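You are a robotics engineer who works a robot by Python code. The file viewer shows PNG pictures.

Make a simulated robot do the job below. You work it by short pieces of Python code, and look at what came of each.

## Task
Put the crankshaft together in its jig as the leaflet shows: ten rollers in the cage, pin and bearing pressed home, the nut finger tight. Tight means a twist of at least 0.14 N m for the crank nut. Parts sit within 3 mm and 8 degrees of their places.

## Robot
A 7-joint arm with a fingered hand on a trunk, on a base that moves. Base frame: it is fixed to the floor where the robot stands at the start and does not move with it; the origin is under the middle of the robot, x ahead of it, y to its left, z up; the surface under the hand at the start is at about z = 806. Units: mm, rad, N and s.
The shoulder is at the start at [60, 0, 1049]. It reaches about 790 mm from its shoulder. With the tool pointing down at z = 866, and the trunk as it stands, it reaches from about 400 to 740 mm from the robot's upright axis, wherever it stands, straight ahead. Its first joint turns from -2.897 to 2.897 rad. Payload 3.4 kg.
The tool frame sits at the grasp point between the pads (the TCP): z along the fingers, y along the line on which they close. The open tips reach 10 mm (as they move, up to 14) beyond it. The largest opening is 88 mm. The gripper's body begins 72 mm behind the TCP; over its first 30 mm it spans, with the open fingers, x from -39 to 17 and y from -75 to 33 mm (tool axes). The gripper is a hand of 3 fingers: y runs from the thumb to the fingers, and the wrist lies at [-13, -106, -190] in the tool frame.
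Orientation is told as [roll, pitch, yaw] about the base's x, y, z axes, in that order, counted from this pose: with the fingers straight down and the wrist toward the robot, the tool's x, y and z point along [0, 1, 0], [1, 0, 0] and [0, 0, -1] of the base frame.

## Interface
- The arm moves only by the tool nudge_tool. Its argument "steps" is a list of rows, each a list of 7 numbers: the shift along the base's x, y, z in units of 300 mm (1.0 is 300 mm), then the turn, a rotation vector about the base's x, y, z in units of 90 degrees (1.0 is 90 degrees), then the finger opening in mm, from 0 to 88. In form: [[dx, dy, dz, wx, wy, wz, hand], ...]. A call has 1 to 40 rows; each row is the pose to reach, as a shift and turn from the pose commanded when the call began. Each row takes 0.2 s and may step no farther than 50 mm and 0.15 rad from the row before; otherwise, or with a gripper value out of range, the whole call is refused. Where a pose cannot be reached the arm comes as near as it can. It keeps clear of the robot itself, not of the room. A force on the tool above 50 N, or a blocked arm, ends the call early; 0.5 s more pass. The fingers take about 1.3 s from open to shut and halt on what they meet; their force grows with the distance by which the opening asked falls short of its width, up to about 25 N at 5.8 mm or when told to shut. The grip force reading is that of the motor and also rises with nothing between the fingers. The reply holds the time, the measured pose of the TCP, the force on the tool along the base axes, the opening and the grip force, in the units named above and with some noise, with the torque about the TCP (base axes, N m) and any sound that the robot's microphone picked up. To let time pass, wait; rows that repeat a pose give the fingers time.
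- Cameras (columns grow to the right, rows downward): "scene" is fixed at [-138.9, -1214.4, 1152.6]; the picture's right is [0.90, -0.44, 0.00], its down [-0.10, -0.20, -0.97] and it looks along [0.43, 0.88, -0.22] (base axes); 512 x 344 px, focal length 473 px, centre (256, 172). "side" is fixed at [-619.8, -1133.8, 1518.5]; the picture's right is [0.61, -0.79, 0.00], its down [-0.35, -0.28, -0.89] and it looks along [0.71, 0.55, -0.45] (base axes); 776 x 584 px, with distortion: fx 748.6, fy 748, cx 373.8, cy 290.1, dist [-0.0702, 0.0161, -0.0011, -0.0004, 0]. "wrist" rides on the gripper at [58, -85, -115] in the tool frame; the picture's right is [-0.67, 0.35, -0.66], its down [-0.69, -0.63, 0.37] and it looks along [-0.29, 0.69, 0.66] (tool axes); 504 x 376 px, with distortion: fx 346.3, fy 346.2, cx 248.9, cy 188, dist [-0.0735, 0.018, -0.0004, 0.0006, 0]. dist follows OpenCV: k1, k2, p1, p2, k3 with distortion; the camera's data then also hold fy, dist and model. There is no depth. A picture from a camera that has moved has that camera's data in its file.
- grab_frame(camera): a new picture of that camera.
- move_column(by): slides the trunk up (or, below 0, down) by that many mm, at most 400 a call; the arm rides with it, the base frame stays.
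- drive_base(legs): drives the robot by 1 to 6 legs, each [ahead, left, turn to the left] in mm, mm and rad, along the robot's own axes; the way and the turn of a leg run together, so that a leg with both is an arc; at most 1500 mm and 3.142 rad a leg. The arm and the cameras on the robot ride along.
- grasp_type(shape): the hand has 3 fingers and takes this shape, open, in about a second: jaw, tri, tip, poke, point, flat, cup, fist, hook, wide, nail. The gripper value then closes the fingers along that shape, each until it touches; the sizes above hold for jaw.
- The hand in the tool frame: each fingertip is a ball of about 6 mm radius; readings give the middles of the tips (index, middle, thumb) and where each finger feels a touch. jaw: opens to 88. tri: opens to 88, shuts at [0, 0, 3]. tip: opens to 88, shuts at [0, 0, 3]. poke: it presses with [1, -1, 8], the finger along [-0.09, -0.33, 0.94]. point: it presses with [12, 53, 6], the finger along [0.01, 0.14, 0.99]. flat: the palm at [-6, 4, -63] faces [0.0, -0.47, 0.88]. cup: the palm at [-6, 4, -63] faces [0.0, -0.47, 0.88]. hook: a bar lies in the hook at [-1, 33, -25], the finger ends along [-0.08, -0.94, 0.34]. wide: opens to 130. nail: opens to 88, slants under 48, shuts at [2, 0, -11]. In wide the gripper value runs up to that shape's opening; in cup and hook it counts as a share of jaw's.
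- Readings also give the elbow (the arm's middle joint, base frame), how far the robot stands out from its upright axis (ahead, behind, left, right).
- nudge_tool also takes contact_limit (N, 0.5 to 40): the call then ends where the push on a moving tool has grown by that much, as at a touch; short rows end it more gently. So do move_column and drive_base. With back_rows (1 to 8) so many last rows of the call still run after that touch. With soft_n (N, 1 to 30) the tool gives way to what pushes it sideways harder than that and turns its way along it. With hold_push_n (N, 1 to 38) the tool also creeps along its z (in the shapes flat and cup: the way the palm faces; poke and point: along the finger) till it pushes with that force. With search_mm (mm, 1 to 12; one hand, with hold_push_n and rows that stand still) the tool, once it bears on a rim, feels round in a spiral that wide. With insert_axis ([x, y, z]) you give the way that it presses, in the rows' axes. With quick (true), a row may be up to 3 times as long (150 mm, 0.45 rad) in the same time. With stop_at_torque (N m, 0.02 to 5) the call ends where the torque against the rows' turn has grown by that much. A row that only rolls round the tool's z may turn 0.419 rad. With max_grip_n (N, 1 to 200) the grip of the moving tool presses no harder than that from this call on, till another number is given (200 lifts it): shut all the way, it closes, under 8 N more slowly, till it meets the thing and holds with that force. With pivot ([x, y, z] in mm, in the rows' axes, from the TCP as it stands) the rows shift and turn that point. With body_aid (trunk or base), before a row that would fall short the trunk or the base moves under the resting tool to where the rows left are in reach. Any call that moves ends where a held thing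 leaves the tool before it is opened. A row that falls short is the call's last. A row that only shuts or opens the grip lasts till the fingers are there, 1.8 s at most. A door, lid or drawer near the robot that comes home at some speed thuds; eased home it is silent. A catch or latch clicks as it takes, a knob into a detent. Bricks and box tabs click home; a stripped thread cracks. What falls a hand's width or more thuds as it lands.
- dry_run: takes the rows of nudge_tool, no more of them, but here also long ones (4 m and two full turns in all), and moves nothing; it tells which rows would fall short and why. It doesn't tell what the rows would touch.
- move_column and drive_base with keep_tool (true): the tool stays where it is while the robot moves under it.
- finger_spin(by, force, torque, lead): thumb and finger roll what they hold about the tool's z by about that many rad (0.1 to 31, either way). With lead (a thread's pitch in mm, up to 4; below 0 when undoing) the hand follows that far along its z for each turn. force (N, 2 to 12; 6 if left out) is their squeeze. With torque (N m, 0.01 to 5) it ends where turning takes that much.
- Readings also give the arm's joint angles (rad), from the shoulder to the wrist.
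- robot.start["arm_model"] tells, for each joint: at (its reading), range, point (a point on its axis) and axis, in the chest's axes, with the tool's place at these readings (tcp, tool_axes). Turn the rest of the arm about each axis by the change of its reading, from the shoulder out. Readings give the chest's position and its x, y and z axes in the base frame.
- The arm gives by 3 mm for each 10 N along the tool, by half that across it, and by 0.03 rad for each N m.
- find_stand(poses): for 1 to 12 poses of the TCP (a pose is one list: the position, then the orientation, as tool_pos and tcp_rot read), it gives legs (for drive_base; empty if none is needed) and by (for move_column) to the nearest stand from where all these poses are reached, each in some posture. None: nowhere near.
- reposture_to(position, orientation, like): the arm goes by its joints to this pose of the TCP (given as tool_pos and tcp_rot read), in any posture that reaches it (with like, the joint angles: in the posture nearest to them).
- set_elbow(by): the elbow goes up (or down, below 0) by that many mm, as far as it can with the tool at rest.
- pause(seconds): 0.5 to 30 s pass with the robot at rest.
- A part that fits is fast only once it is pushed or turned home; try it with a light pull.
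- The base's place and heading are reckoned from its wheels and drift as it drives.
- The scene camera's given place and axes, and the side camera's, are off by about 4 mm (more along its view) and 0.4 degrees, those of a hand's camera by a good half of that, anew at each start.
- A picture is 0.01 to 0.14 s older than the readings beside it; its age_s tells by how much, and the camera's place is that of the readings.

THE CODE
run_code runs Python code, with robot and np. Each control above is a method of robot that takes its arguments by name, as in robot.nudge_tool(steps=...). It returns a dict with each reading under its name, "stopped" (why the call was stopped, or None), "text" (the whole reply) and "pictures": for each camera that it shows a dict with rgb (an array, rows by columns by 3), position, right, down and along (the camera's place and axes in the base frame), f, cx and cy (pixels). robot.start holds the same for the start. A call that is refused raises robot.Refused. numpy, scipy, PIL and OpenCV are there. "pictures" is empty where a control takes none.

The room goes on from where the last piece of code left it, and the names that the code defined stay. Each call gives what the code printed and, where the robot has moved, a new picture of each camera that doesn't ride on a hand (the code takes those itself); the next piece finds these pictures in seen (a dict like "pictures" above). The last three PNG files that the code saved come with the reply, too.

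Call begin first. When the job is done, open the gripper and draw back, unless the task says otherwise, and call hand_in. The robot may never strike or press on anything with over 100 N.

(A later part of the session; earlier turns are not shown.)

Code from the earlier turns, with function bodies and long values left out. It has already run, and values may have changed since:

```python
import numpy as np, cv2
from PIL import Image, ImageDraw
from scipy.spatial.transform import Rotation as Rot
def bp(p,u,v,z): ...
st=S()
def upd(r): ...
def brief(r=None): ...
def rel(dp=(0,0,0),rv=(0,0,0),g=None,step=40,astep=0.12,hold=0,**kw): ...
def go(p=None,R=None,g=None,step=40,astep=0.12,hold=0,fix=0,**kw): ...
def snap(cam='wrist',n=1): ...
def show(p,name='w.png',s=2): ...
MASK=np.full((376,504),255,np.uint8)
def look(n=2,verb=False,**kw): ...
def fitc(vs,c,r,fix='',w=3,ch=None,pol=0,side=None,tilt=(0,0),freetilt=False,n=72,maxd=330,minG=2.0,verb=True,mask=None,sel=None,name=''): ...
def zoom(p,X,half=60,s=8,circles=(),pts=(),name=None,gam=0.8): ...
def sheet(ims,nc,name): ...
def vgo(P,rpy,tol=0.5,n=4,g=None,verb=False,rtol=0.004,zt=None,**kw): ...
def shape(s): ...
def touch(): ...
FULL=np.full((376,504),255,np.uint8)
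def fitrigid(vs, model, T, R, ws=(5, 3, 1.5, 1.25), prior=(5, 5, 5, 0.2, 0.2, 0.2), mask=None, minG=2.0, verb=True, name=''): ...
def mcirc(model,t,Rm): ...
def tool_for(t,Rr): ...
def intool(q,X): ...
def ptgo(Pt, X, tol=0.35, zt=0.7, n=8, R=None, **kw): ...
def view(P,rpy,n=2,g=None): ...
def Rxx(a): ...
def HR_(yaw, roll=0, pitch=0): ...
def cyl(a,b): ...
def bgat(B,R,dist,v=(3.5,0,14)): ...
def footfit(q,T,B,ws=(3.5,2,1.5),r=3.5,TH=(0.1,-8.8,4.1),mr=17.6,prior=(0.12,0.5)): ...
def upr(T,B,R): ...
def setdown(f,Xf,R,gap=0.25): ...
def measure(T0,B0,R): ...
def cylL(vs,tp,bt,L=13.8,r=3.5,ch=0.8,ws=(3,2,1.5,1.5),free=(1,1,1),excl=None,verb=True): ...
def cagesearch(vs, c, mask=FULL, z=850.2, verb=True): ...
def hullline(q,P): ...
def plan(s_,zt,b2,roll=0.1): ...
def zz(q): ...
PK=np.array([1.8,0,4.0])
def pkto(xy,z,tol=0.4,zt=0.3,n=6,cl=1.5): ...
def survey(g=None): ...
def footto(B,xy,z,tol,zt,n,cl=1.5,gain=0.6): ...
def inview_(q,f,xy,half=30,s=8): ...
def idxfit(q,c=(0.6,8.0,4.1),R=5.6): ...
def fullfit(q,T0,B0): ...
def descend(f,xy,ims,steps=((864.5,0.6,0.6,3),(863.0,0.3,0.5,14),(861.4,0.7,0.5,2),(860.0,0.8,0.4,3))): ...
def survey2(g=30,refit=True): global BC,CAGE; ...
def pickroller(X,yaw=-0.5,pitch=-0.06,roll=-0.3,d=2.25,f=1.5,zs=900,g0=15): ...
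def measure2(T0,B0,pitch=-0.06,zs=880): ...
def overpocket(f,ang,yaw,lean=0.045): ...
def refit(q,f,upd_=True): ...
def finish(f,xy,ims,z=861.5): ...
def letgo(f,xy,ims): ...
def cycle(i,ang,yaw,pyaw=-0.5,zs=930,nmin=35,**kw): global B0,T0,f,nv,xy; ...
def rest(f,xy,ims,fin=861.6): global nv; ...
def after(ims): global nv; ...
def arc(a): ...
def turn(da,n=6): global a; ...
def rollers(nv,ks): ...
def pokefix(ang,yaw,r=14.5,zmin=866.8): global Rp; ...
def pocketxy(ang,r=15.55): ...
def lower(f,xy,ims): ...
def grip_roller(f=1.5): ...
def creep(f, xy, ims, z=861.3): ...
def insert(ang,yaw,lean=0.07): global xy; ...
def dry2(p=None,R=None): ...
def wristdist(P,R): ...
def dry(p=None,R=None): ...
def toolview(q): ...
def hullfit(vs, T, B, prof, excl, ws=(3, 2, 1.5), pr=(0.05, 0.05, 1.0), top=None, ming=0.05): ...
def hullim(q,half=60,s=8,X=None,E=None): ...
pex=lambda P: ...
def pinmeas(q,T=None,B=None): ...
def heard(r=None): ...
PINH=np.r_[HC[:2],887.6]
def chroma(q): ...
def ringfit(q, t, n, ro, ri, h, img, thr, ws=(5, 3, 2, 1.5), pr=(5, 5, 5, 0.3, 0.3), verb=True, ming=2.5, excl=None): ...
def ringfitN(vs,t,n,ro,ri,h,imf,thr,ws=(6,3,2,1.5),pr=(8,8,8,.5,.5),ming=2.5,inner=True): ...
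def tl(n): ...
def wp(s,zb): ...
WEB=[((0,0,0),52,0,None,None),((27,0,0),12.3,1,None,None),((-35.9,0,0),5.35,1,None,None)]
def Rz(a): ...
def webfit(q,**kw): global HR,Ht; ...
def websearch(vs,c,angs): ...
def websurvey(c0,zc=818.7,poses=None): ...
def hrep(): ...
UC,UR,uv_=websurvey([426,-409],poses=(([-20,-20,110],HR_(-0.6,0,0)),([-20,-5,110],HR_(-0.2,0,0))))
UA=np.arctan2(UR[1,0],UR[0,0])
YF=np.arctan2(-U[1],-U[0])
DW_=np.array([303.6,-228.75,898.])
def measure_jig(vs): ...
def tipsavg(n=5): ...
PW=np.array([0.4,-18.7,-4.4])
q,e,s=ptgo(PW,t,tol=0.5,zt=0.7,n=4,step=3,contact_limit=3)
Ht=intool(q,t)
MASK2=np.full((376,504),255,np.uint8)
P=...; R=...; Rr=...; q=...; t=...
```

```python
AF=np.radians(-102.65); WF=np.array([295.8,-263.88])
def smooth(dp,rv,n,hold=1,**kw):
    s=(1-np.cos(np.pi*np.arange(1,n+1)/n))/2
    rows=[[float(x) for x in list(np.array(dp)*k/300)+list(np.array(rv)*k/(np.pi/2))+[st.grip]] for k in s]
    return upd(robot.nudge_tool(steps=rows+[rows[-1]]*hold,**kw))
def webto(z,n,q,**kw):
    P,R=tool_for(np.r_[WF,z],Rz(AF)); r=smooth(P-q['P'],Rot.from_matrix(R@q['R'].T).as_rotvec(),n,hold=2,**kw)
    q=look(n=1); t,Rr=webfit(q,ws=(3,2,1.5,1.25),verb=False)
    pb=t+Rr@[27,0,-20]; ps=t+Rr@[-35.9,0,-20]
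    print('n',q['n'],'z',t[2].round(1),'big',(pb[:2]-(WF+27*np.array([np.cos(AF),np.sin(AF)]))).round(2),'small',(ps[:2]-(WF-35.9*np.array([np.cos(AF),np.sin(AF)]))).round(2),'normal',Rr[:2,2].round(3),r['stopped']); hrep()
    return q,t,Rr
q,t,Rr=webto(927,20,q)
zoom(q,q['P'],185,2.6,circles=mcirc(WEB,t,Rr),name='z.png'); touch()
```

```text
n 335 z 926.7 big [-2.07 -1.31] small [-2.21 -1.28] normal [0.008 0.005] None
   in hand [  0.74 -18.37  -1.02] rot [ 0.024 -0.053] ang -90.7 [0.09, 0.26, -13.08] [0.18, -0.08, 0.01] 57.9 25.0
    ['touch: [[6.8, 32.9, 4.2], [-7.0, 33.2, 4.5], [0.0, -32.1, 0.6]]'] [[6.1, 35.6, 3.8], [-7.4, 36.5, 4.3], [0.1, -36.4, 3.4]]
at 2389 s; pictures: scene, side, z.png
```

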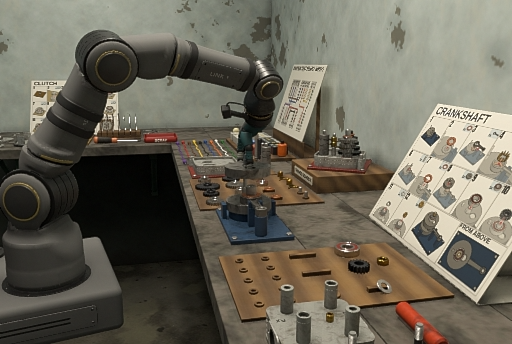

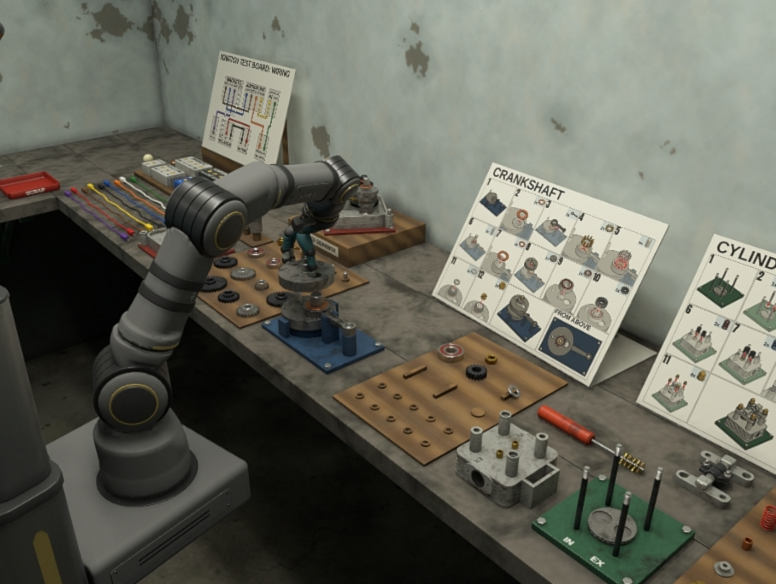

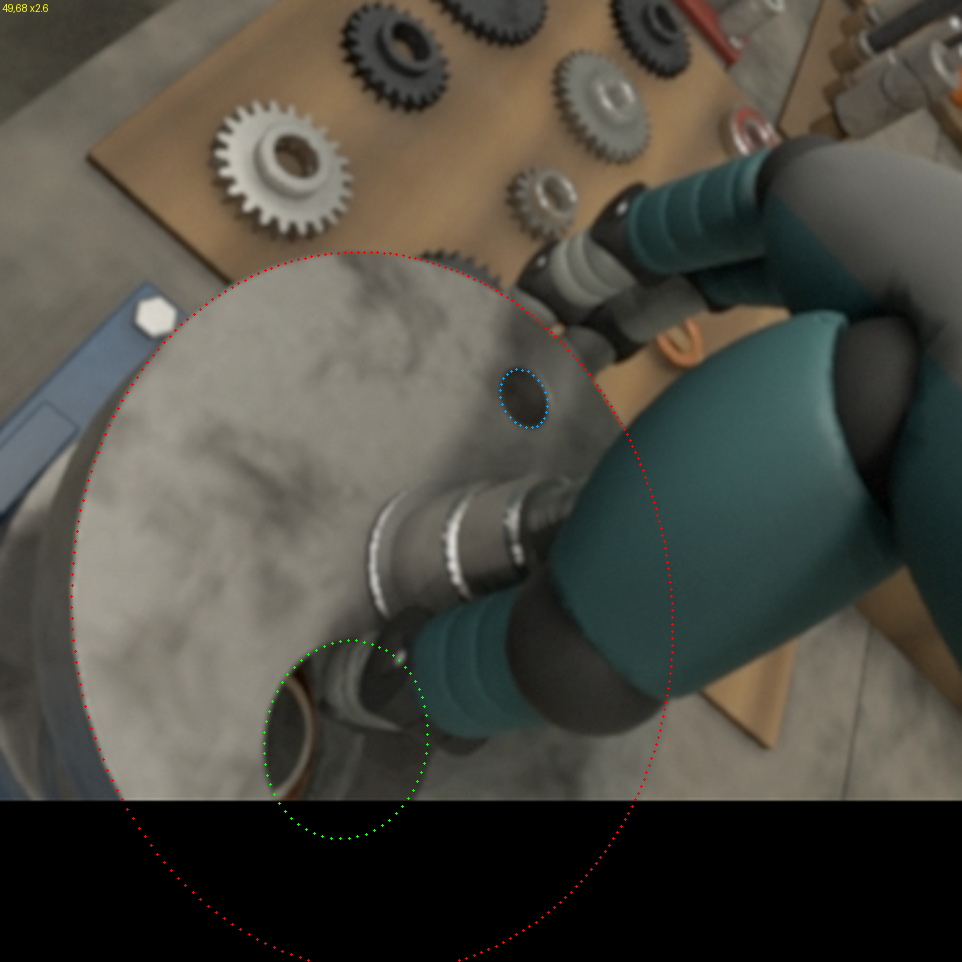

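```python
def weberr(t,Rr):
    a=np.array([np.cos(AF),np.sin(AF)]); return np.linalg.norm((t+Rr@[27,0,-20])[:2]-(WF+27*a)),np.linalg.norm((t+Rr@[-35.9,0,-20])[:2]-(WF-35.9*a))
q,t,Rr=webto(921,5,q,contact_limit=4)
for i in range(3):
    if max(weberr(t,Rr))<0.7: break
    q,t,Rr=webto(920,3,q,contact_limit=4)
if max(weberr(t,Rr))<1.0:
    for z in (915,910,906,903):
        q,t,Rr=webto(z,5,q,contact_limit=5)
        if st.r['stopped']: break
zoom(q,q['P'],185,2.6,circles=mcirc(WEB,t,Rr),name='z.png'); touch(); print(heard())
s_=snap('side',3); zoom(s_,np.r_[WF,890],40,11,name='z2.png')
```

```text
n 343 z 920.9 big [-0.26  0.66] small [-0.38  0.69] normal [-0.     0.001] None
   in hand [  0.74 -18.35  -0.97] rot [ 0.024 -0.055] ang -90.73 [-0.11, -0.24, -12.9] [0.22, -0.07, 0.0] 57.9 25.1
n 341 z 920.4 big [ 0.43 -0.04] small [ 0.29 -0.01] normal [-0.001  0.001] None
   in hand [  0.73 -18.33  -0.92] rot [ 0.025 -0.055] ang -90.75 [0.21, 0.33, -12.71] [0.27, -0.04, -0.01] 57.9 25.2
n 324 z 915.6 big [ 0.01 -1.13] small [ 0.4  -1.21] normal [-0.002 -0.006] None
   in hand [  0.73 -18.29  -0.91] rot [ 0.027 -0.058] ang -90.7 [0.45, 1.02, -12.41] [0.26, -0.06, 0.02] 57.9 25.1
n 316 z 909.4 big [0.3  0.23] small [0.12 0.27] normal [0.002 0.   ] None
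   in hand [  0.74 -18.29  -0.58] rot [ 0.028 -0.059] ang -90.8 [0.38, 0.43, -12.6] [0.21, -0.04, 0.02] 58.1 25.0
n 307 z 905.0 big [0.36 0.3 ] small [0.12 0.35] normal [ 0.    -0.001] None
   in hand [  0.72 -18.25  -0.41] rot [ 0.029 -0.061] ang -90.82 [-0.18, 0.06, -13.06] [0.21, -0.05, 0.01] 58.1 24.8
n 304 z 903.0 big [-0.36  0.54] small [0.16 0.43] normal [-0.014  0.001] None
   in hand [  0.91 -18.15  -0.17] rot [ 0.04  -0.062] ang -90.48 [1.96, 0.58, -12.94] [0.19, -0.06, -0.02] 58.1 25.5
    ['touch: [[7.0, 32.4, 3.7], [-7.0, 31.9, 3.7], [-0.8, -32.4, 0.3]]'] [[6.1, 35.6, 3.8], [-7.4, 36.5, 4.3], [0.1, -36.4, 3.4]]
[]
at 2399 s; pictures: scene, side, z.png, z2.png
```

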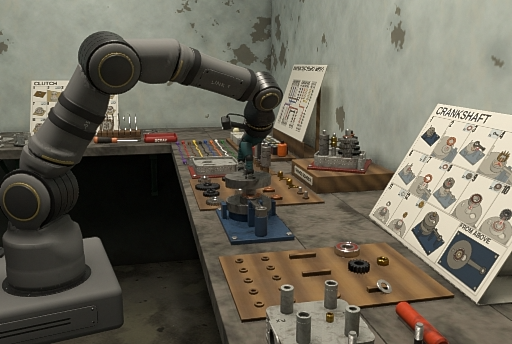

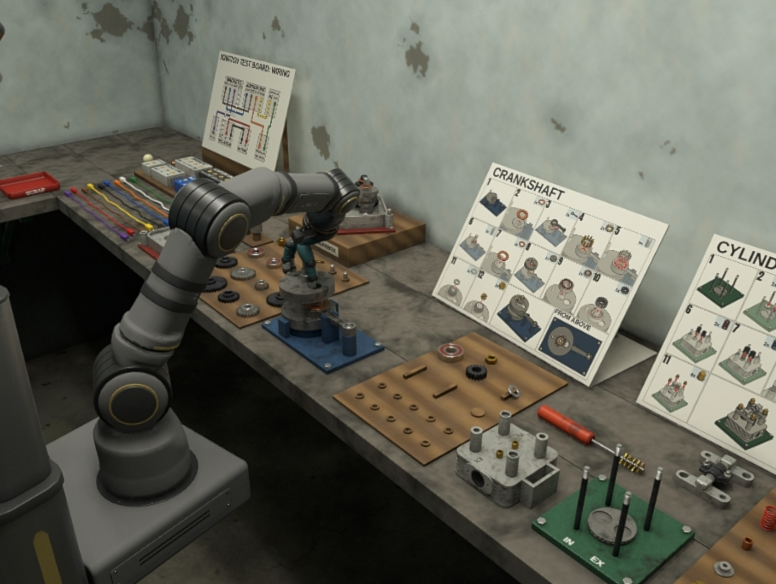

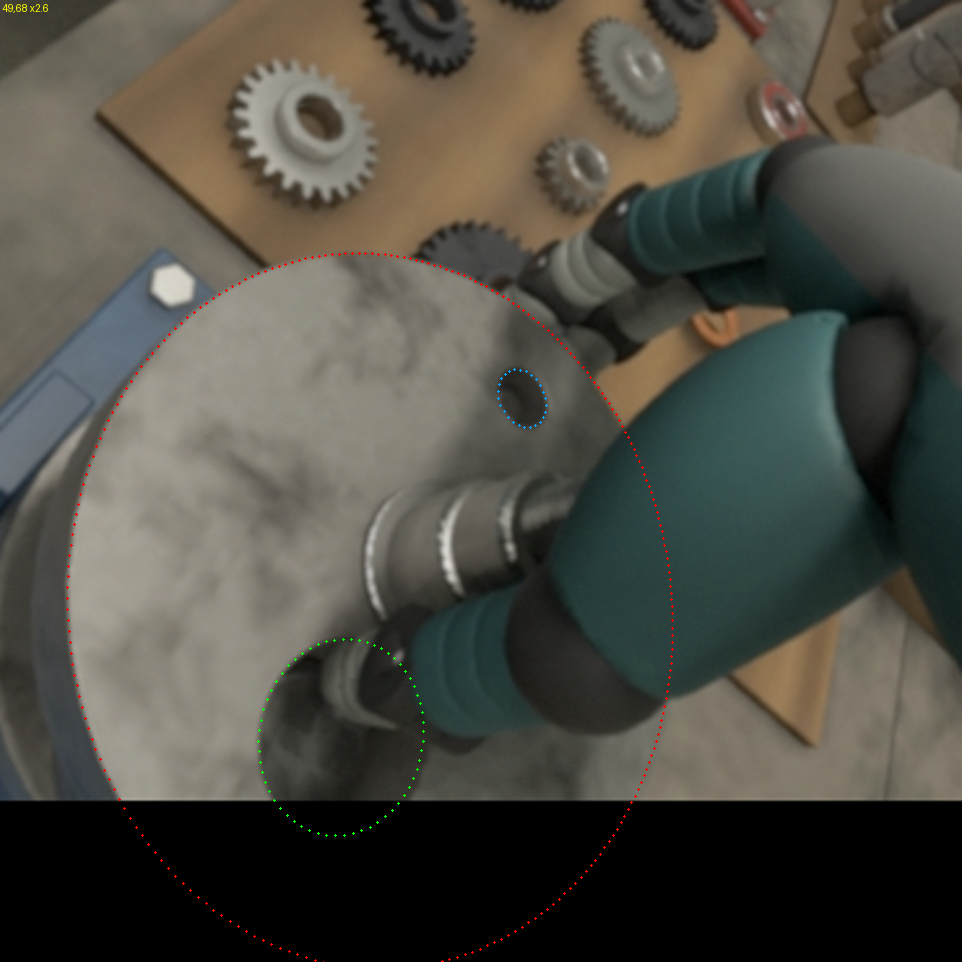

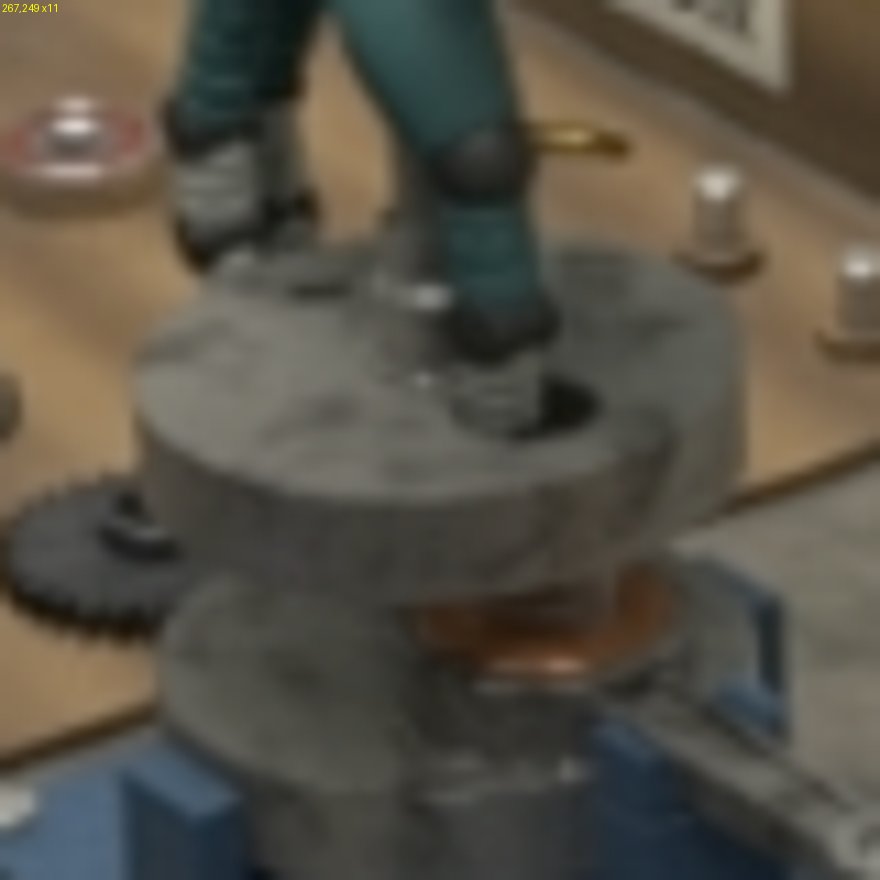

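```python
for z in (900,897.5,895.5):
    q,t,Rr=webto(z,5,q,contact_limit=7); print(heard())
    if st.r['stopped']: break
touch(); zoom(q,q['P'],185,2.6,circles=mcirc(WEB,t,Rr),name='z.png')
```

```text
n 314 z 899.6 big [0.19 0.43] small [0.21 0.42] normal [ 0.005 -0.014] None
   in hand [  1.05 -17.98   0.3 ] rot [ 0.029 -0.07 ] ang -90.34 [1.54, 3.68, -12.16] [0.29, -0.1, -0.02] 58.1 25.2
[]
n 302 z 897.8 big [ 0.54 -0.07] small [ 0.31 -0.02] normal [-0.008  0.009] None
   in hand [  0.6  -18.28   0.04] rot [ 0.039 -0.064] ang -90.71 [1.42, 1.21, -12.24] [0.24, -0.07, -0.02] 58.1 25.0
[]
n 304 z 896.9 big [0.14 0.02] small [ 0.48 -0.06] normal [-0.006  0.004] None
   in hand [  0.5  -18.23   0.06] rot [ 0.044 -0.066] ang -90.31 [2.49, 3.41, -6.6] [0.06, -0.04, -0.02] 58.0 25.4
[]
    ['touch: [[6.4, 34.5, 4.3], [-6.9, 33.3, 3.7], [0.3, -33.8, 3.9]]'] [[7.1, 36.4, 4.2], [-7.4, 36.5, 4.3], [0.1, -36.4, 3.4]]
at 2404 s; pictures: scene, side, z.png
```

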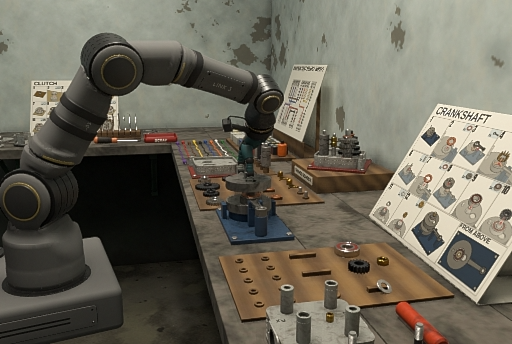

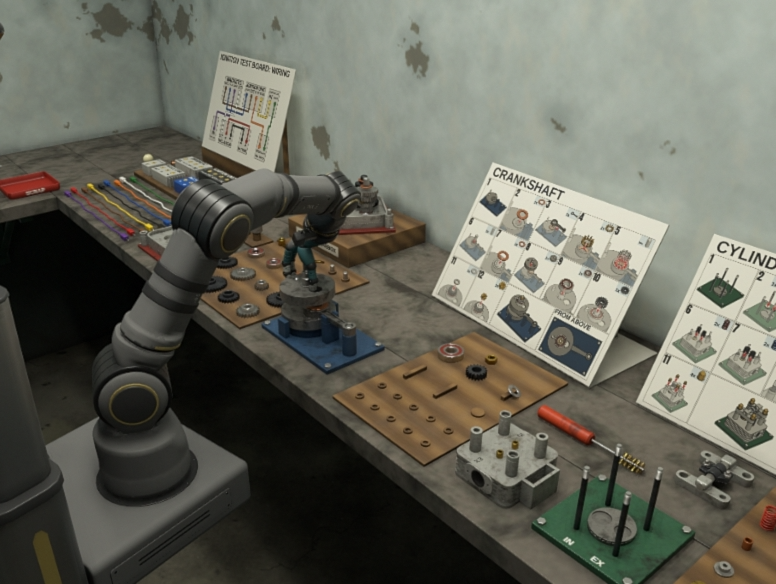

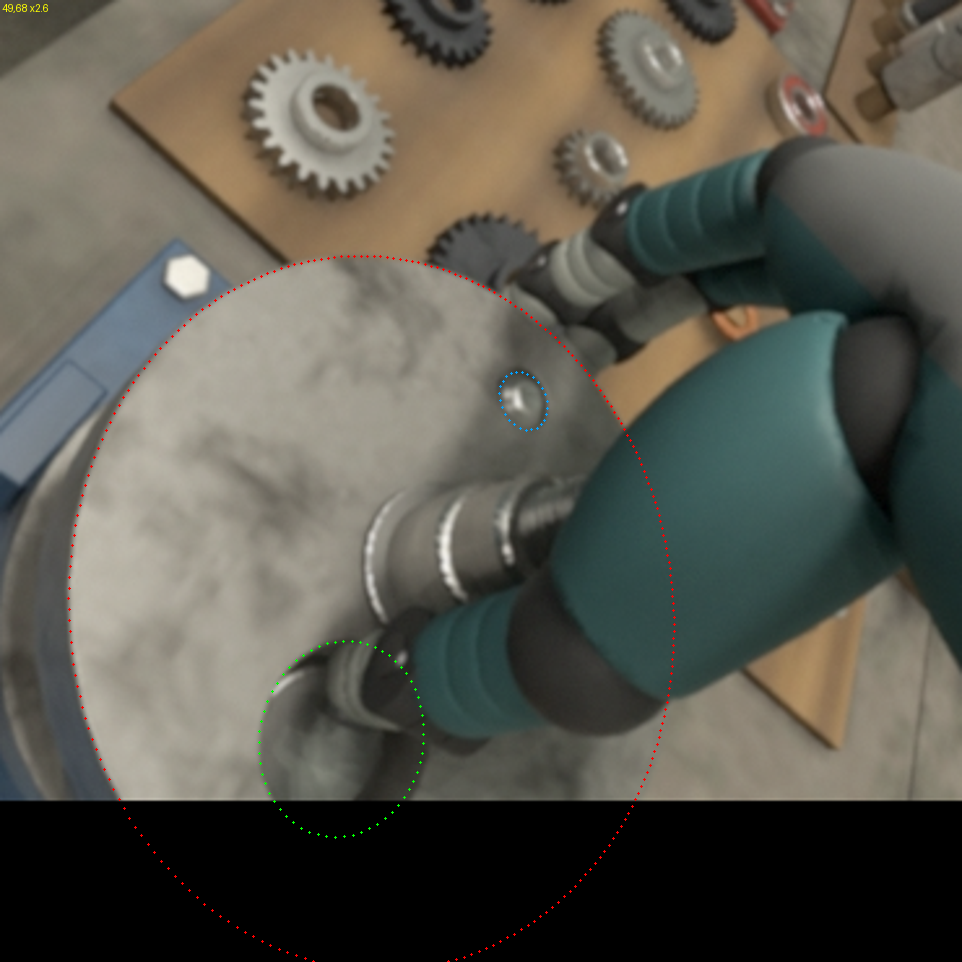

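```python
for f in (16,11,7,3):
    r=rel(hold=3,max_grip_n=f); q=look(n=1); print(f,r.get('mean force'),r['finger_gap'],r['grip_force'],r['stopped'],heard()); 
    if r['stopped']: break
r=rel(g=72,hold=3); brief()
r=rel((0,0,20),step=4,hold=1); r=rel((0,0,45),step=10,hold=1,max_grip_n=200); brief()
go([320,-320,975],HR_(0.3,0,0),step=25,astep=0.09,hold=1)
def websurveyJ(z0):
    vs=[]
    for P,R in (([290,-300,965],HR_(-0.2,0,0)),([280,-305,965],HR_(-0.8,0,0)),([255,-285,945],HR_(-0.3,-0.3,0))):
        q=view(P,R,n=2)
        if q: q['mask']=FULL; vs.append(q); print(q['n'],q['sd'].round(2))
    t,Rr=fitrigid(vs,WEB[:2],np.r_[WF,z0],Rz(AF),mask=MASK,ws=(6,3,2,1.5,1.25))
    sheet([zoom(q,t,110,3,circles=mcirc(WEB,t,Rr)) for q in vs],3,'z.png'); return t,Rr,vs
t,Rr,wj=websurveyJ(890)
```

```text
16 [2.48, 2.9, -7.02] 58.9 16.1 None []
11 [0.17, -0.16, 2.96] 43.5 0.6 None []
7 [-0.7, -0.15, 6.36] 49.8 0.5 None []
3 [-0.58, -0.01, 6.86] 50.3 0.3 None []
t 2413.6 pos [300.1, -246.7, 899.5] rot [0.033, 0.066, 1.341] F [-0.25, -0.31, 0.99] T [-0.03, -0.02, 0.0] gap 71.5 gf 0.1 stop: None
    joints allow a turn about the tool's z of: [3.316, -1.047]
t 2416.5 pos [298.8, -245.8, 957.7] rot [0.034, 0.065, 1.34] F [-0.5, -0.4, 0.3] T [-0.01, 0.01, 0.0] gap 71.5 gf 0.0 stop: None
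    joints allow a turn about the tool's z of: [3.142, -0.873]
115 [0.1  0.15 0.23]
198 [0.15 0.09 0.28]
136 [0.11 0.11 0.21]
 T [ 295.88 -263.78  887.23] rot [-0.     0.007 -1.781] n 597 med 0.21
at 2425 s; pictures: scene, side, z.png
```

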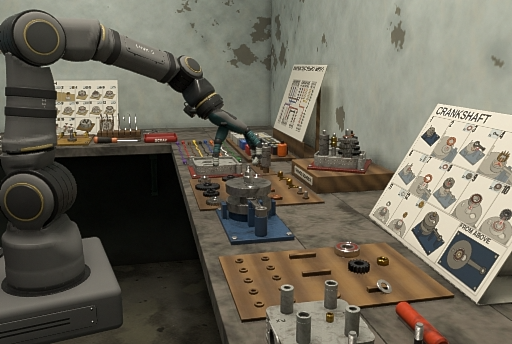

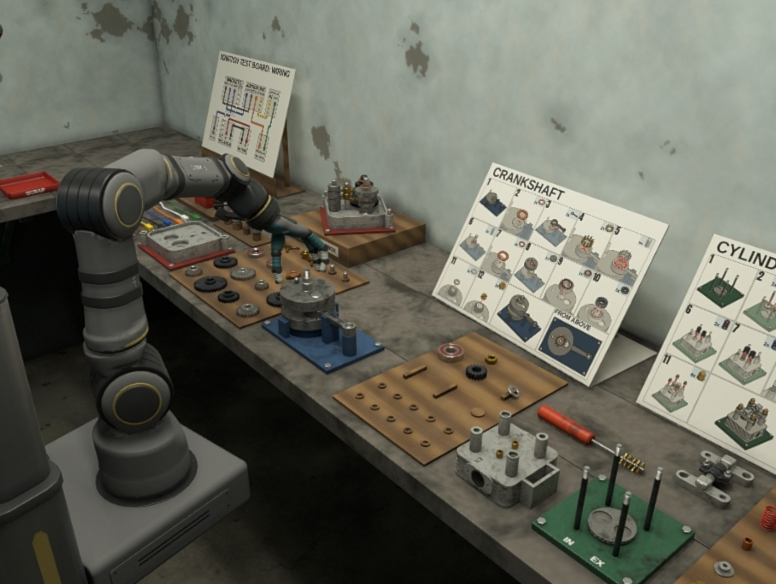

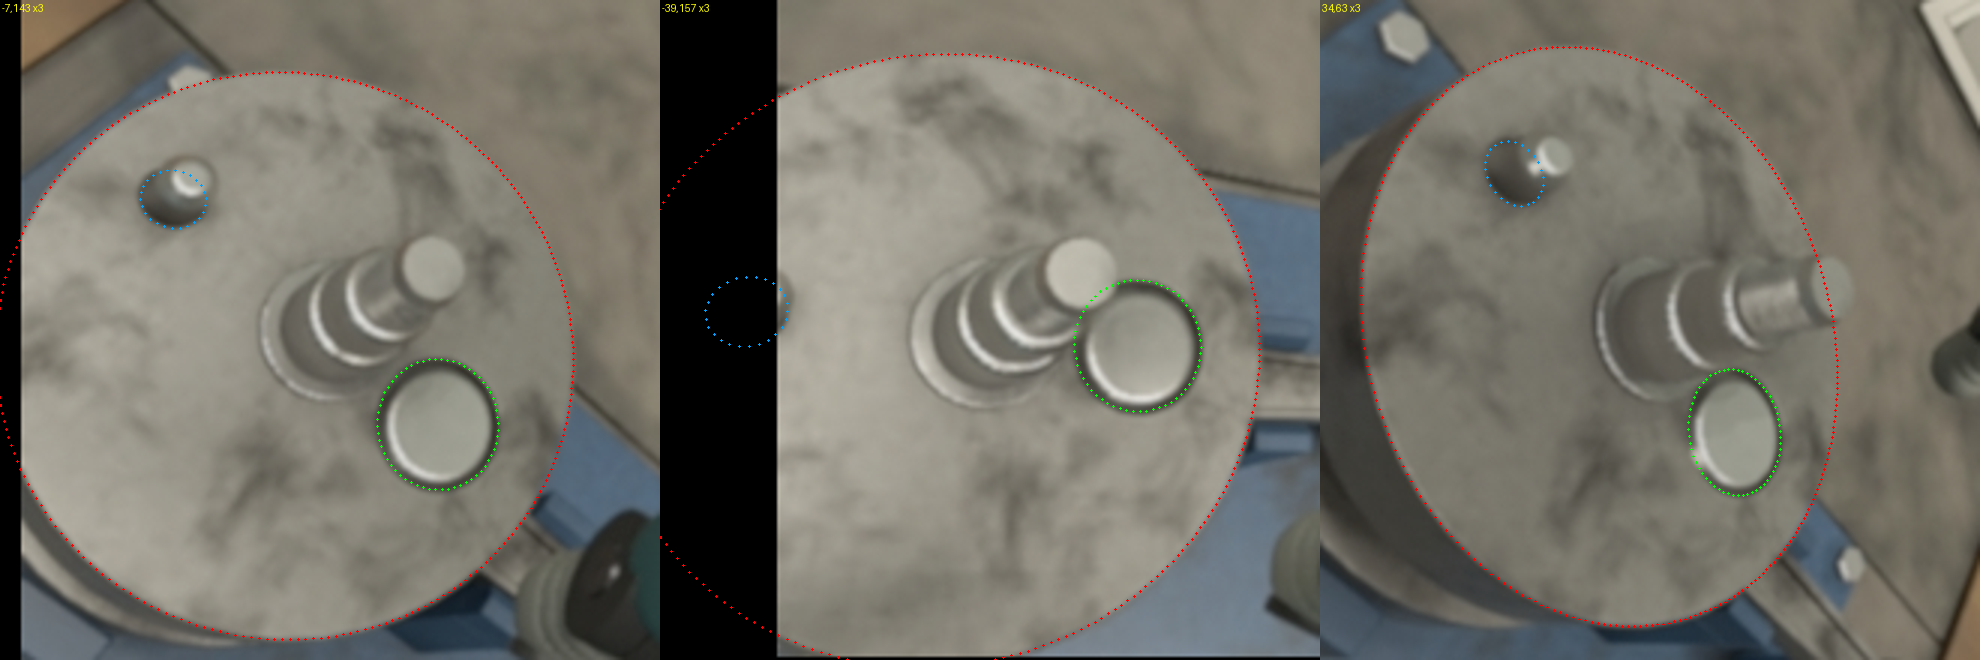

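```python
WT=np.array([295.85,-263.8,887.4]); R=HR_(-0.4,0,0)
go([290,-270,965],R,step=20,hold=1); shape('poke')
q,e,s=ptgo(PK,WT+[0,0,43+6.5+4],tol=0.4,zt=1.0,n=5,step=6,contact_limit=3); print(e,s,q['n'])
for i in range(12):
    r=rel((0,0,-2.5),step=1,hold=2); q=look(n=1); F=r.get('mean force',r['ft_force'])
    print(i,'ball',(q['P']+q['R']@PK).round(1),'F',F,r['fingertips'][0],r['stopped'],heard())
    if F[2]>27 or r['stopped']: break
show(q)
rel((0,0,16),step=2,hold=1); rel((0,0,20),step=8,hold=1); brief()
```

```text
[0.38  0.048 0.387] None 175
0 ball [ 294.8 -263.5  938.1] F [-0.11, 0.23, 0.23] [1.5, 0.0, 1.7] None []
1 ball [ 294.2 -263.8  936.7] F [-1.05, -0.74, 4.51] [1.5, 0.0, 1.7] None []
2 ball [ 295.  -264.   935.7] F [1.63, -2.09, 8.73] [1.5, 0.0, 1.7] None []
3 ball [ 295.1 -264.7  936. ] F [1.0, -2.91, 12.21] [2.2, -0.1, 1.4] None []
4 ball [ 294.8 -264.6  935.6] F [-0.36, -3.76, 19.59] [2.3, -0.9, 2.3] None []
5 ball [ 296.  -265.2  935.1] F [0.41, -4.57, 23.32] [2.3, -0.9, 2.3] None []
6 ball [ 296.6 -266.3  933.6] F [1.14, -2.22, 6.49] [2.1, 0.2, 2.8] None []
7 ball [ 297.6 -266.9  933.7] F [1.38, -4.26, 13.45] [1.9, -0.5, 2.4] None []
8 ball [ 297.2 -266.5  932.8] F [1.42, -4.92, 16.23] [1.4, 0.6, 3.2] None []
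9 ball [ 297.9 -267.1  926.9] F [3.09, -5.09, 16.86] [0.1, 5.1, 4.1] None []
10 ball [ 298.5 -266.3  922.7] F [4.46, -2.58, 4.52] [0.5, 3.0, 3.9] None []
11 ball [ 298.9 -266.   921.9] F [4.23, -3.97, 7.27] [1.2, 3.0, 2.8] None []
t 2458.6 pos [294.7, -266.8, 960.5] rot [0.004, -0.012, -0.393] F [0.6, -0.6, -0.2] T [0.0, 0.01, -0.01] gap 0.0 gf 0.1 stop: None
    joints allow a turn about the tool's z of: [1.571, -2.618]
at 2459 s; pictures: scene, side, w.png
```

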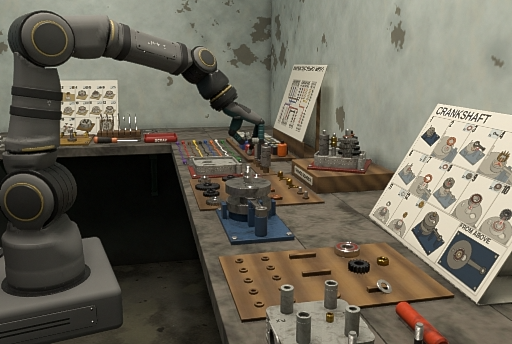

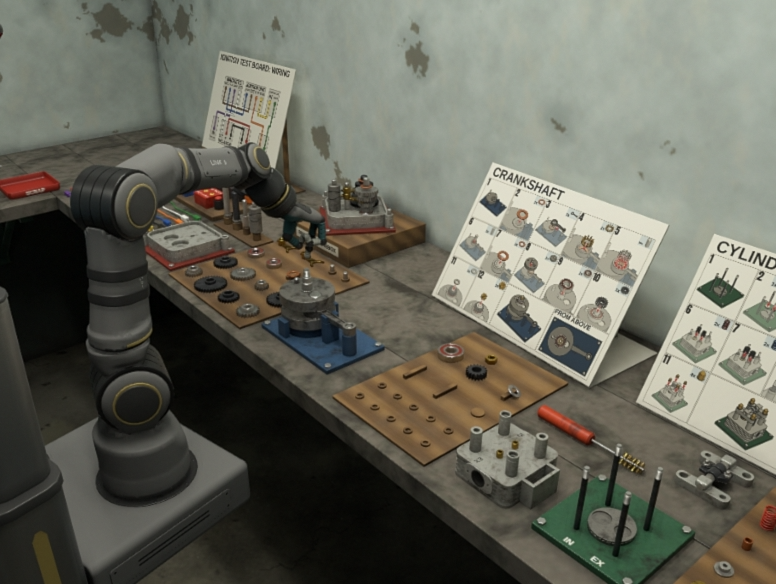

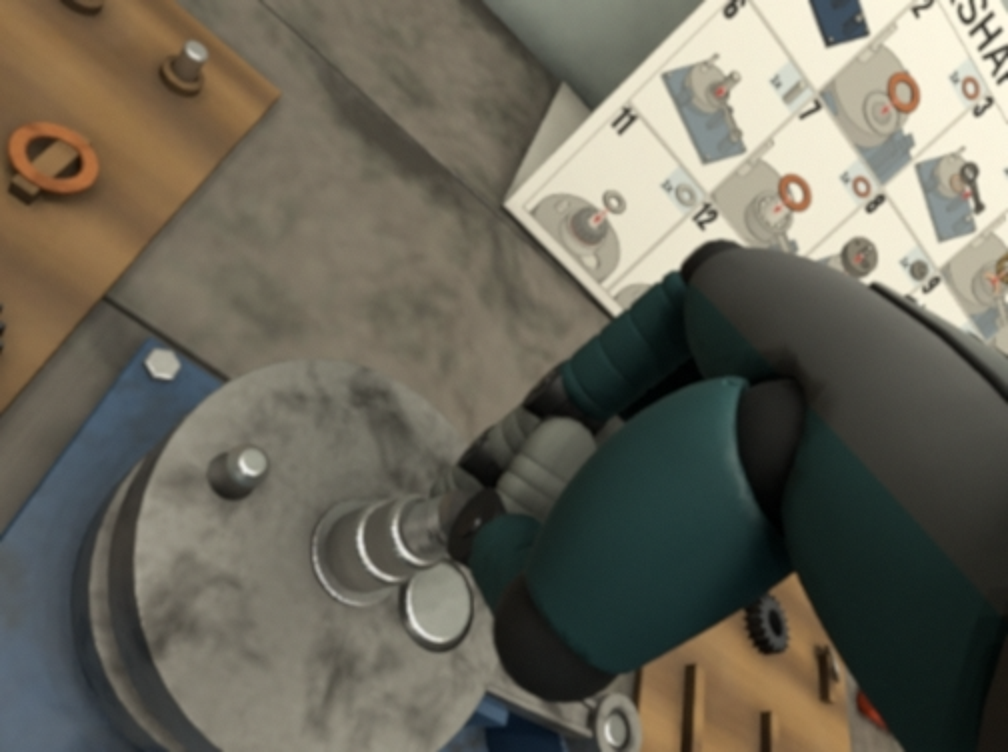

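```python
t,Rr,wj=websurveyJ(887.4)
b=fitc(wj,PINH,10.2,w=2,name='pin top',mask=MASK); SH=fitc(wj,WT+[0,0,43],5,w=2,name='shaft top',mask=MASK)
go([330,-420,965],HR_(-0.4,0,0),step=25,hold=1); shape('tri'); rel(g=60,hold=2)
pv2=[]
for P,R in (([385,-570,900],HR_(-0.4,0,0)),([370,-590,890],HR_(-0.9,0,0)),([370,-560,885],HR_(0.1,0,0)),([345,-570,880],HR_(-0.3,-0.3,0)),([365,-640,885],HR_(-0.4,0,0)),([345,-680,915],HR_(-0.6,0,0))):
    q=view(P,R,n=3)
    if q: pv2.append(q); print(q['n'],q['sd'].round(2))
sheet([Image.fromarray(v['rgb']).resize((655,489),Image.BICUBIC) for v in pv2],3,'z.png')
```

```text
124 [0.11 0.16 0.23]
221 [0.14 0.09 0.27]
138 [0.14 0.12 0.26]
 T [ 295.09 -263.62  886.92] rot [-0.003  0.013 -1.803] n 601 med 0.27
pin top c [ 288.29 -289.53  887.71] r 10.38  views 3 n 213 med 0.26
shaft top c [ 294.86 -263.94  930.82] r 4.97  views 3 n 215 med 0.11
75 [0.07 0.11 0.16]
99 [0.1  0.09 0.17]
102 [0.1  0.16 0.2 ]
72 [0.13 0.15 0.2 ]
71 [0.09 0.11 0.17]
83 [0.12 0.09 0.17]
at 2480 s; pictures: scene, side, z.png
```

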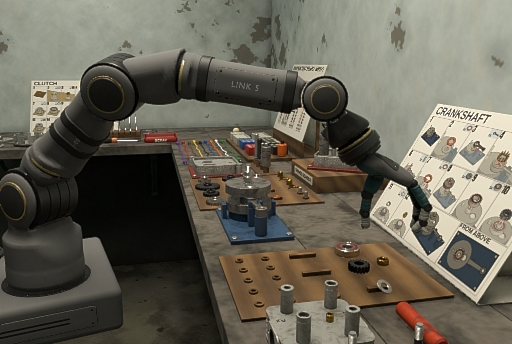

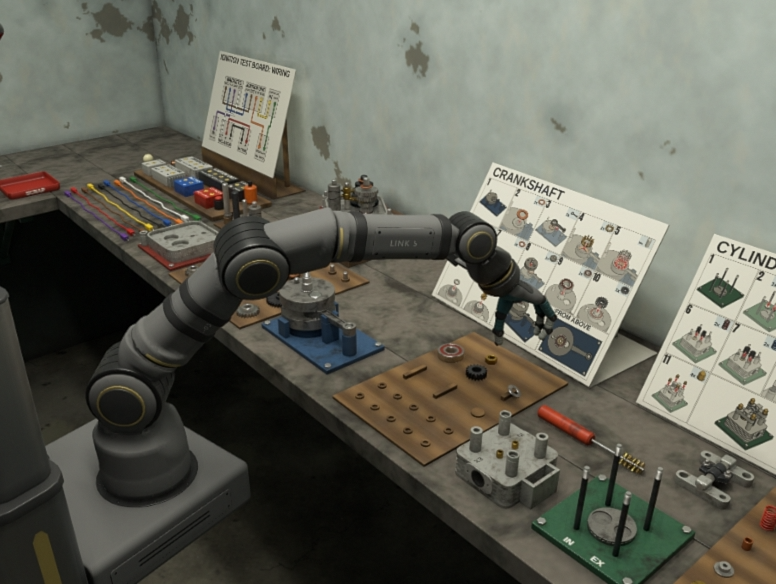

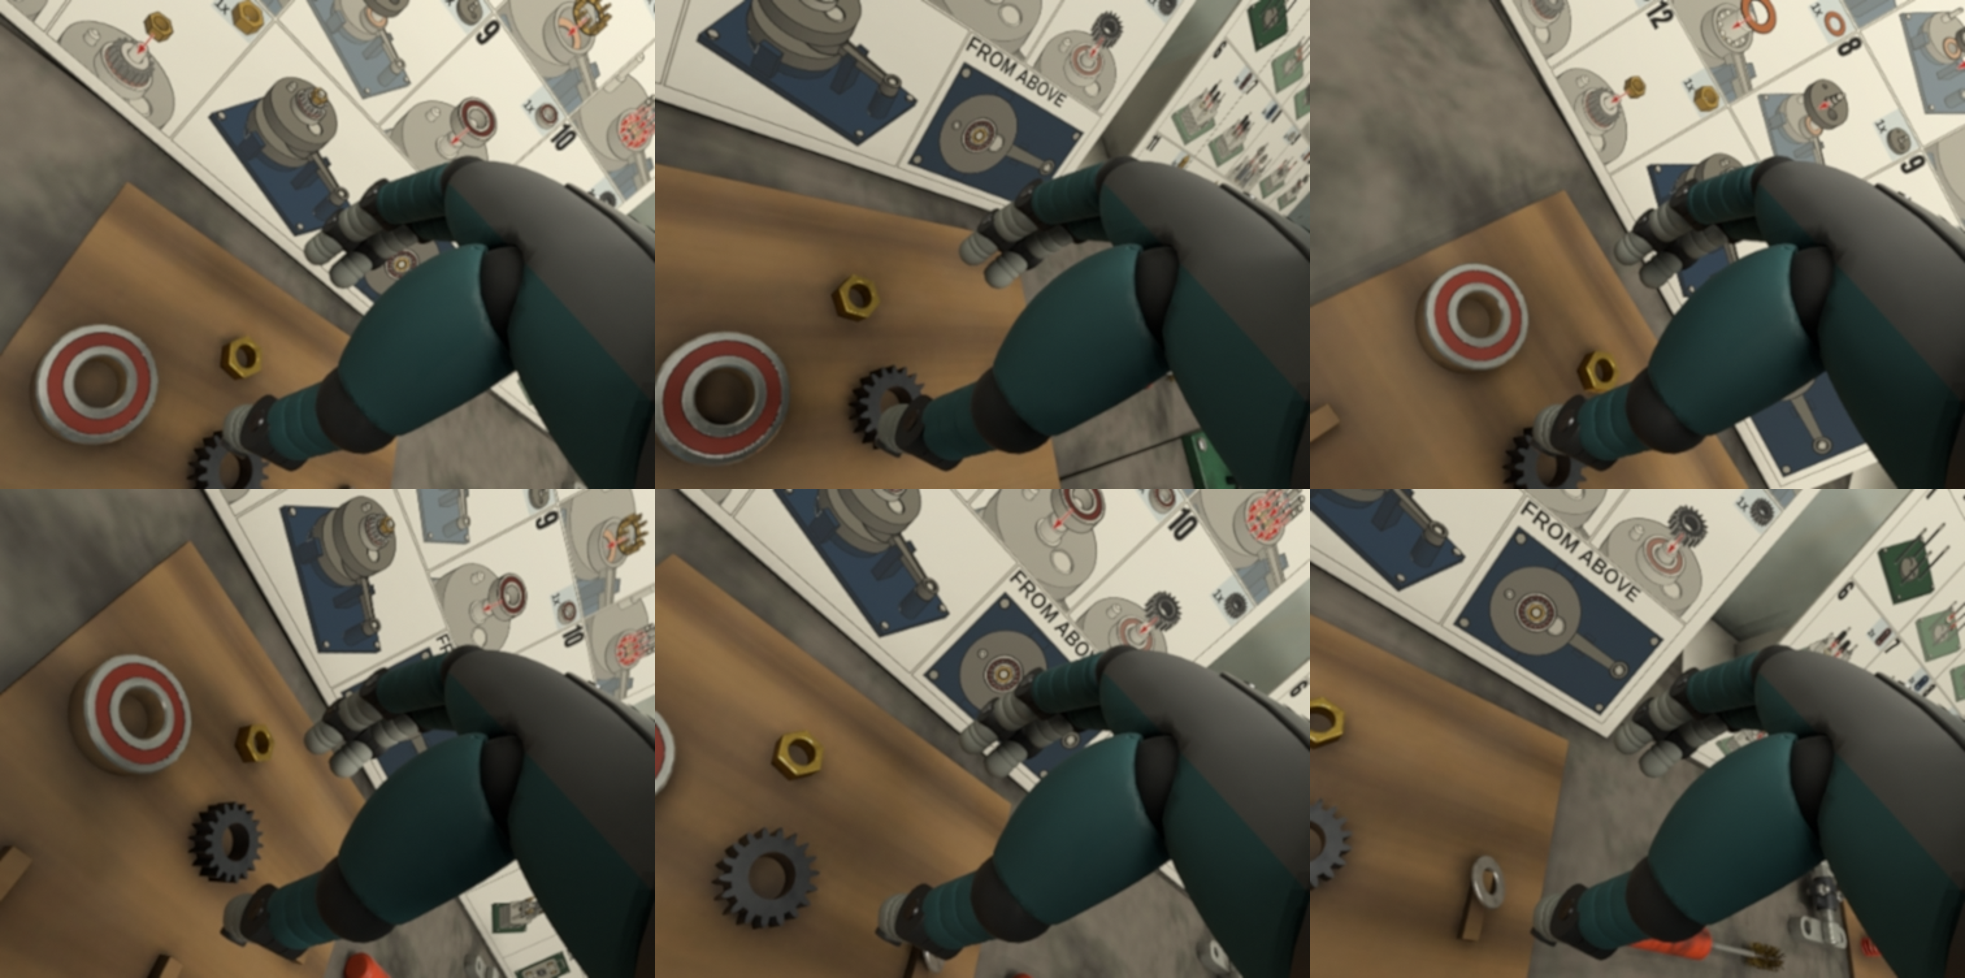

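```python
sheet([zoom(q,np.r_[WF+[-3,-13],887],75,4,circles=[(PINH+[0.2,-0.3,0],10.2),(t+Rr@[27,0,0],12.3),(DW_,3),(np.r_[WF,887.3],52)]) for q in wj],3,'z.png')
show(wj[2],'w.png',2)
for q in wj: print(q['dv'].round(2),q['n'])
```

```text
[-0.12 -0.4  -0.19] 124
[-1.69  0.16  1.26] 221
[ 0.32  0.86 -0.05] 138
at 2480 s; pictures: z.png, w.png
```

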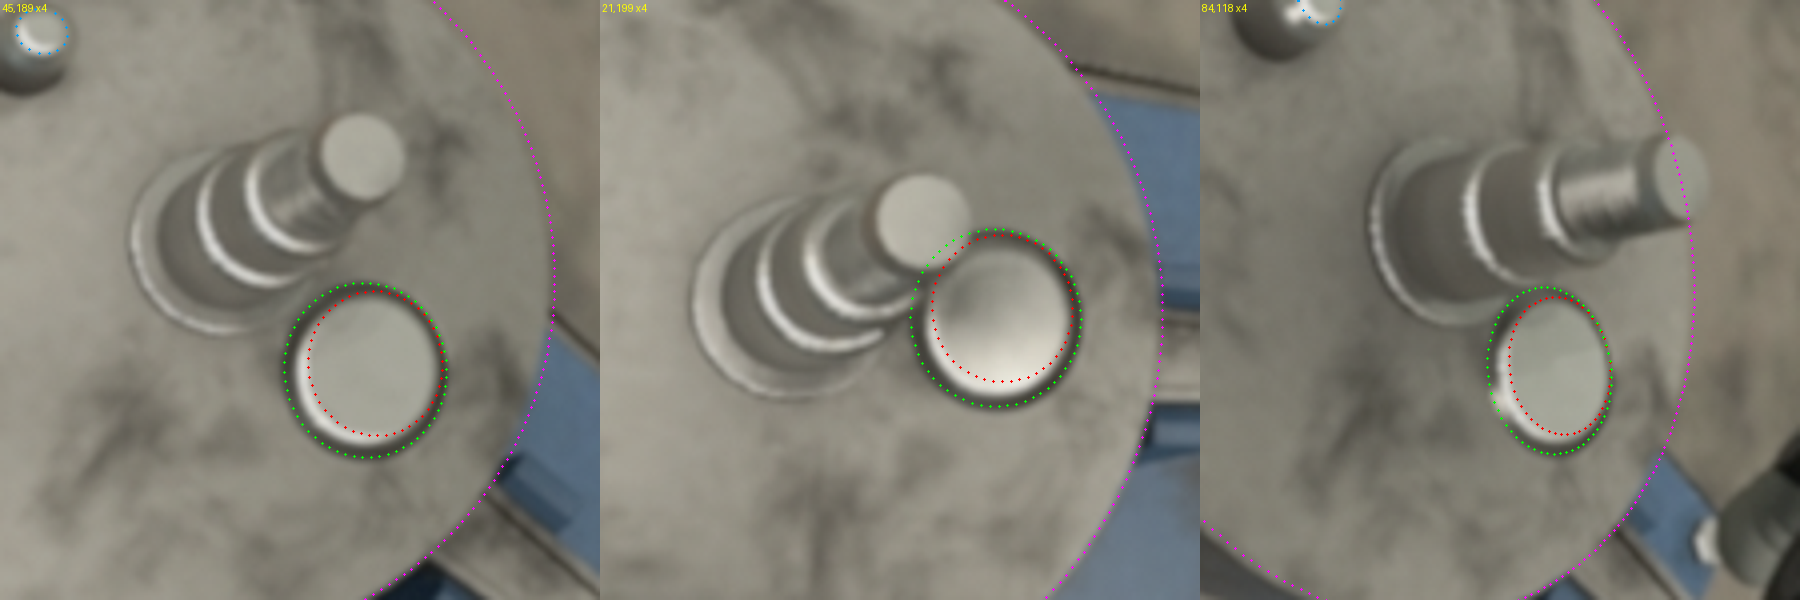

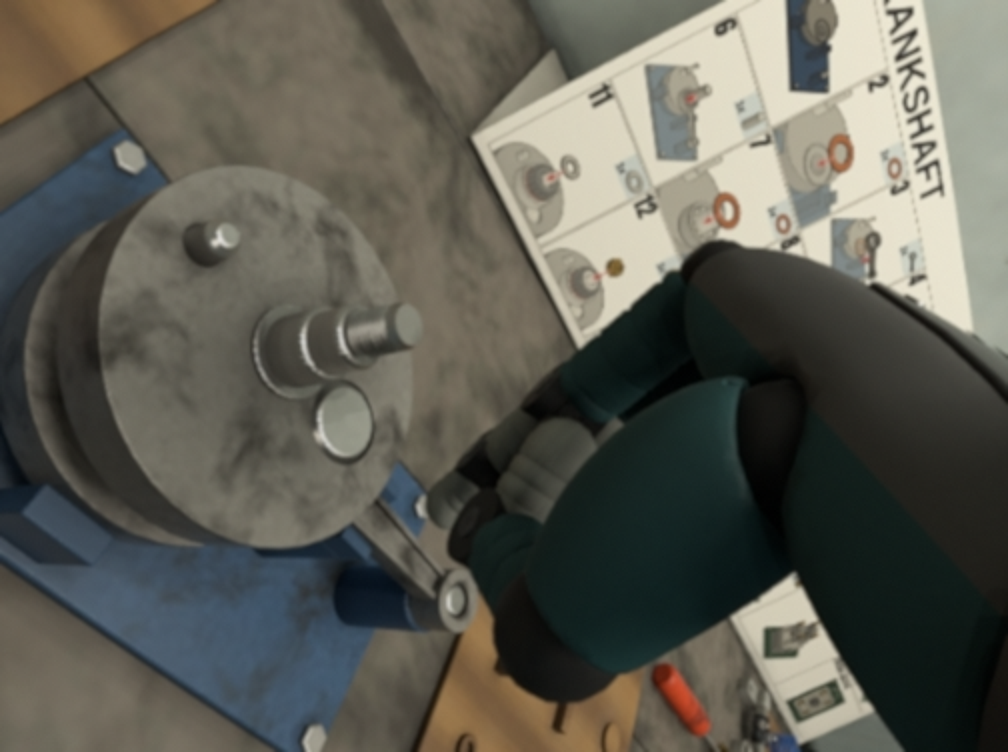

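```python
for v in pv2: v['mask']=MASK2
b0=bp(pv2[0],97/1.3,385/1.3,818.3); print(b0)
RED=[1,-1,0]
b1=fitc(pv2[:4],b0,19.5,w=3,name='seal outer',ch=RED,pol=-1,minG=1)
b2=fitc(pv2[:4],b1[:3],13.7,w=3,name='seal inner',ch=RED,pol=1,minG=1)
b3=fitc(pv2[:4],b1[:3],23,w=2,name='outer',side='far',fix='xyz')
b4=fitc(pv2[:4],b1[:3],10.3,w=2,name='bore',fix='xyz',side='near')
g0=bp(pv2[4],(768-655)/1.3,(878-489)/1.3,816); g1=fitc([pv2[3],pv2[4],pv2[1]],g0,8.7,w=3,name='gear bore',side='near',minG=1)
n0=bp(pv2[4],(802-655)/1.3,(752-489)/1.3,814); n1=fitc(pv2[:5],n0,5.5,w=2,name='nut bore',pol=1)
ims=[zoom(pv2[i],b1[:3],60,5,circles=[(b[:3],b[3]) for b in (b1,b2,b3,b4)]) for i in (0,3)]+[zoom(pv2[i],g1[:3],50,6,circles=[(g1[:3],g1[3]),(g1[:3],19)]) for i in (3,4)]+[zoom(pv2[i],n1[:3],30,10,circles=[(n1[:3],n1[3])]) for i in (1,4)]
sheet(ims,3,'z.png')
```

```text
[ 373.227 -533.215  818.3  ]
seal outer c [ 375.04 -534.02  818.37] r 19.7  views 4 n 286 med 0.34
seal inner c [ 375.04 -534.19  818.04] r 14.33  views 4 n 288 med 0.34
outer c [ 375.04 -534.02  818.37] r 23.46  views 4 n 133 med 0.34
bore c [ 375.04 -534.02  818.37] r 10.17  views 4 n 131 med 0.39
gear bore c [ 350.47 -602.87  816.58] r 8.74  views 3 n 80 med 0.15
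nut bore c [ 404.31 -601.12  813.91] r 6.1  views 5 n 304 med 0.15
at 2480 s; pictures: z.png
```

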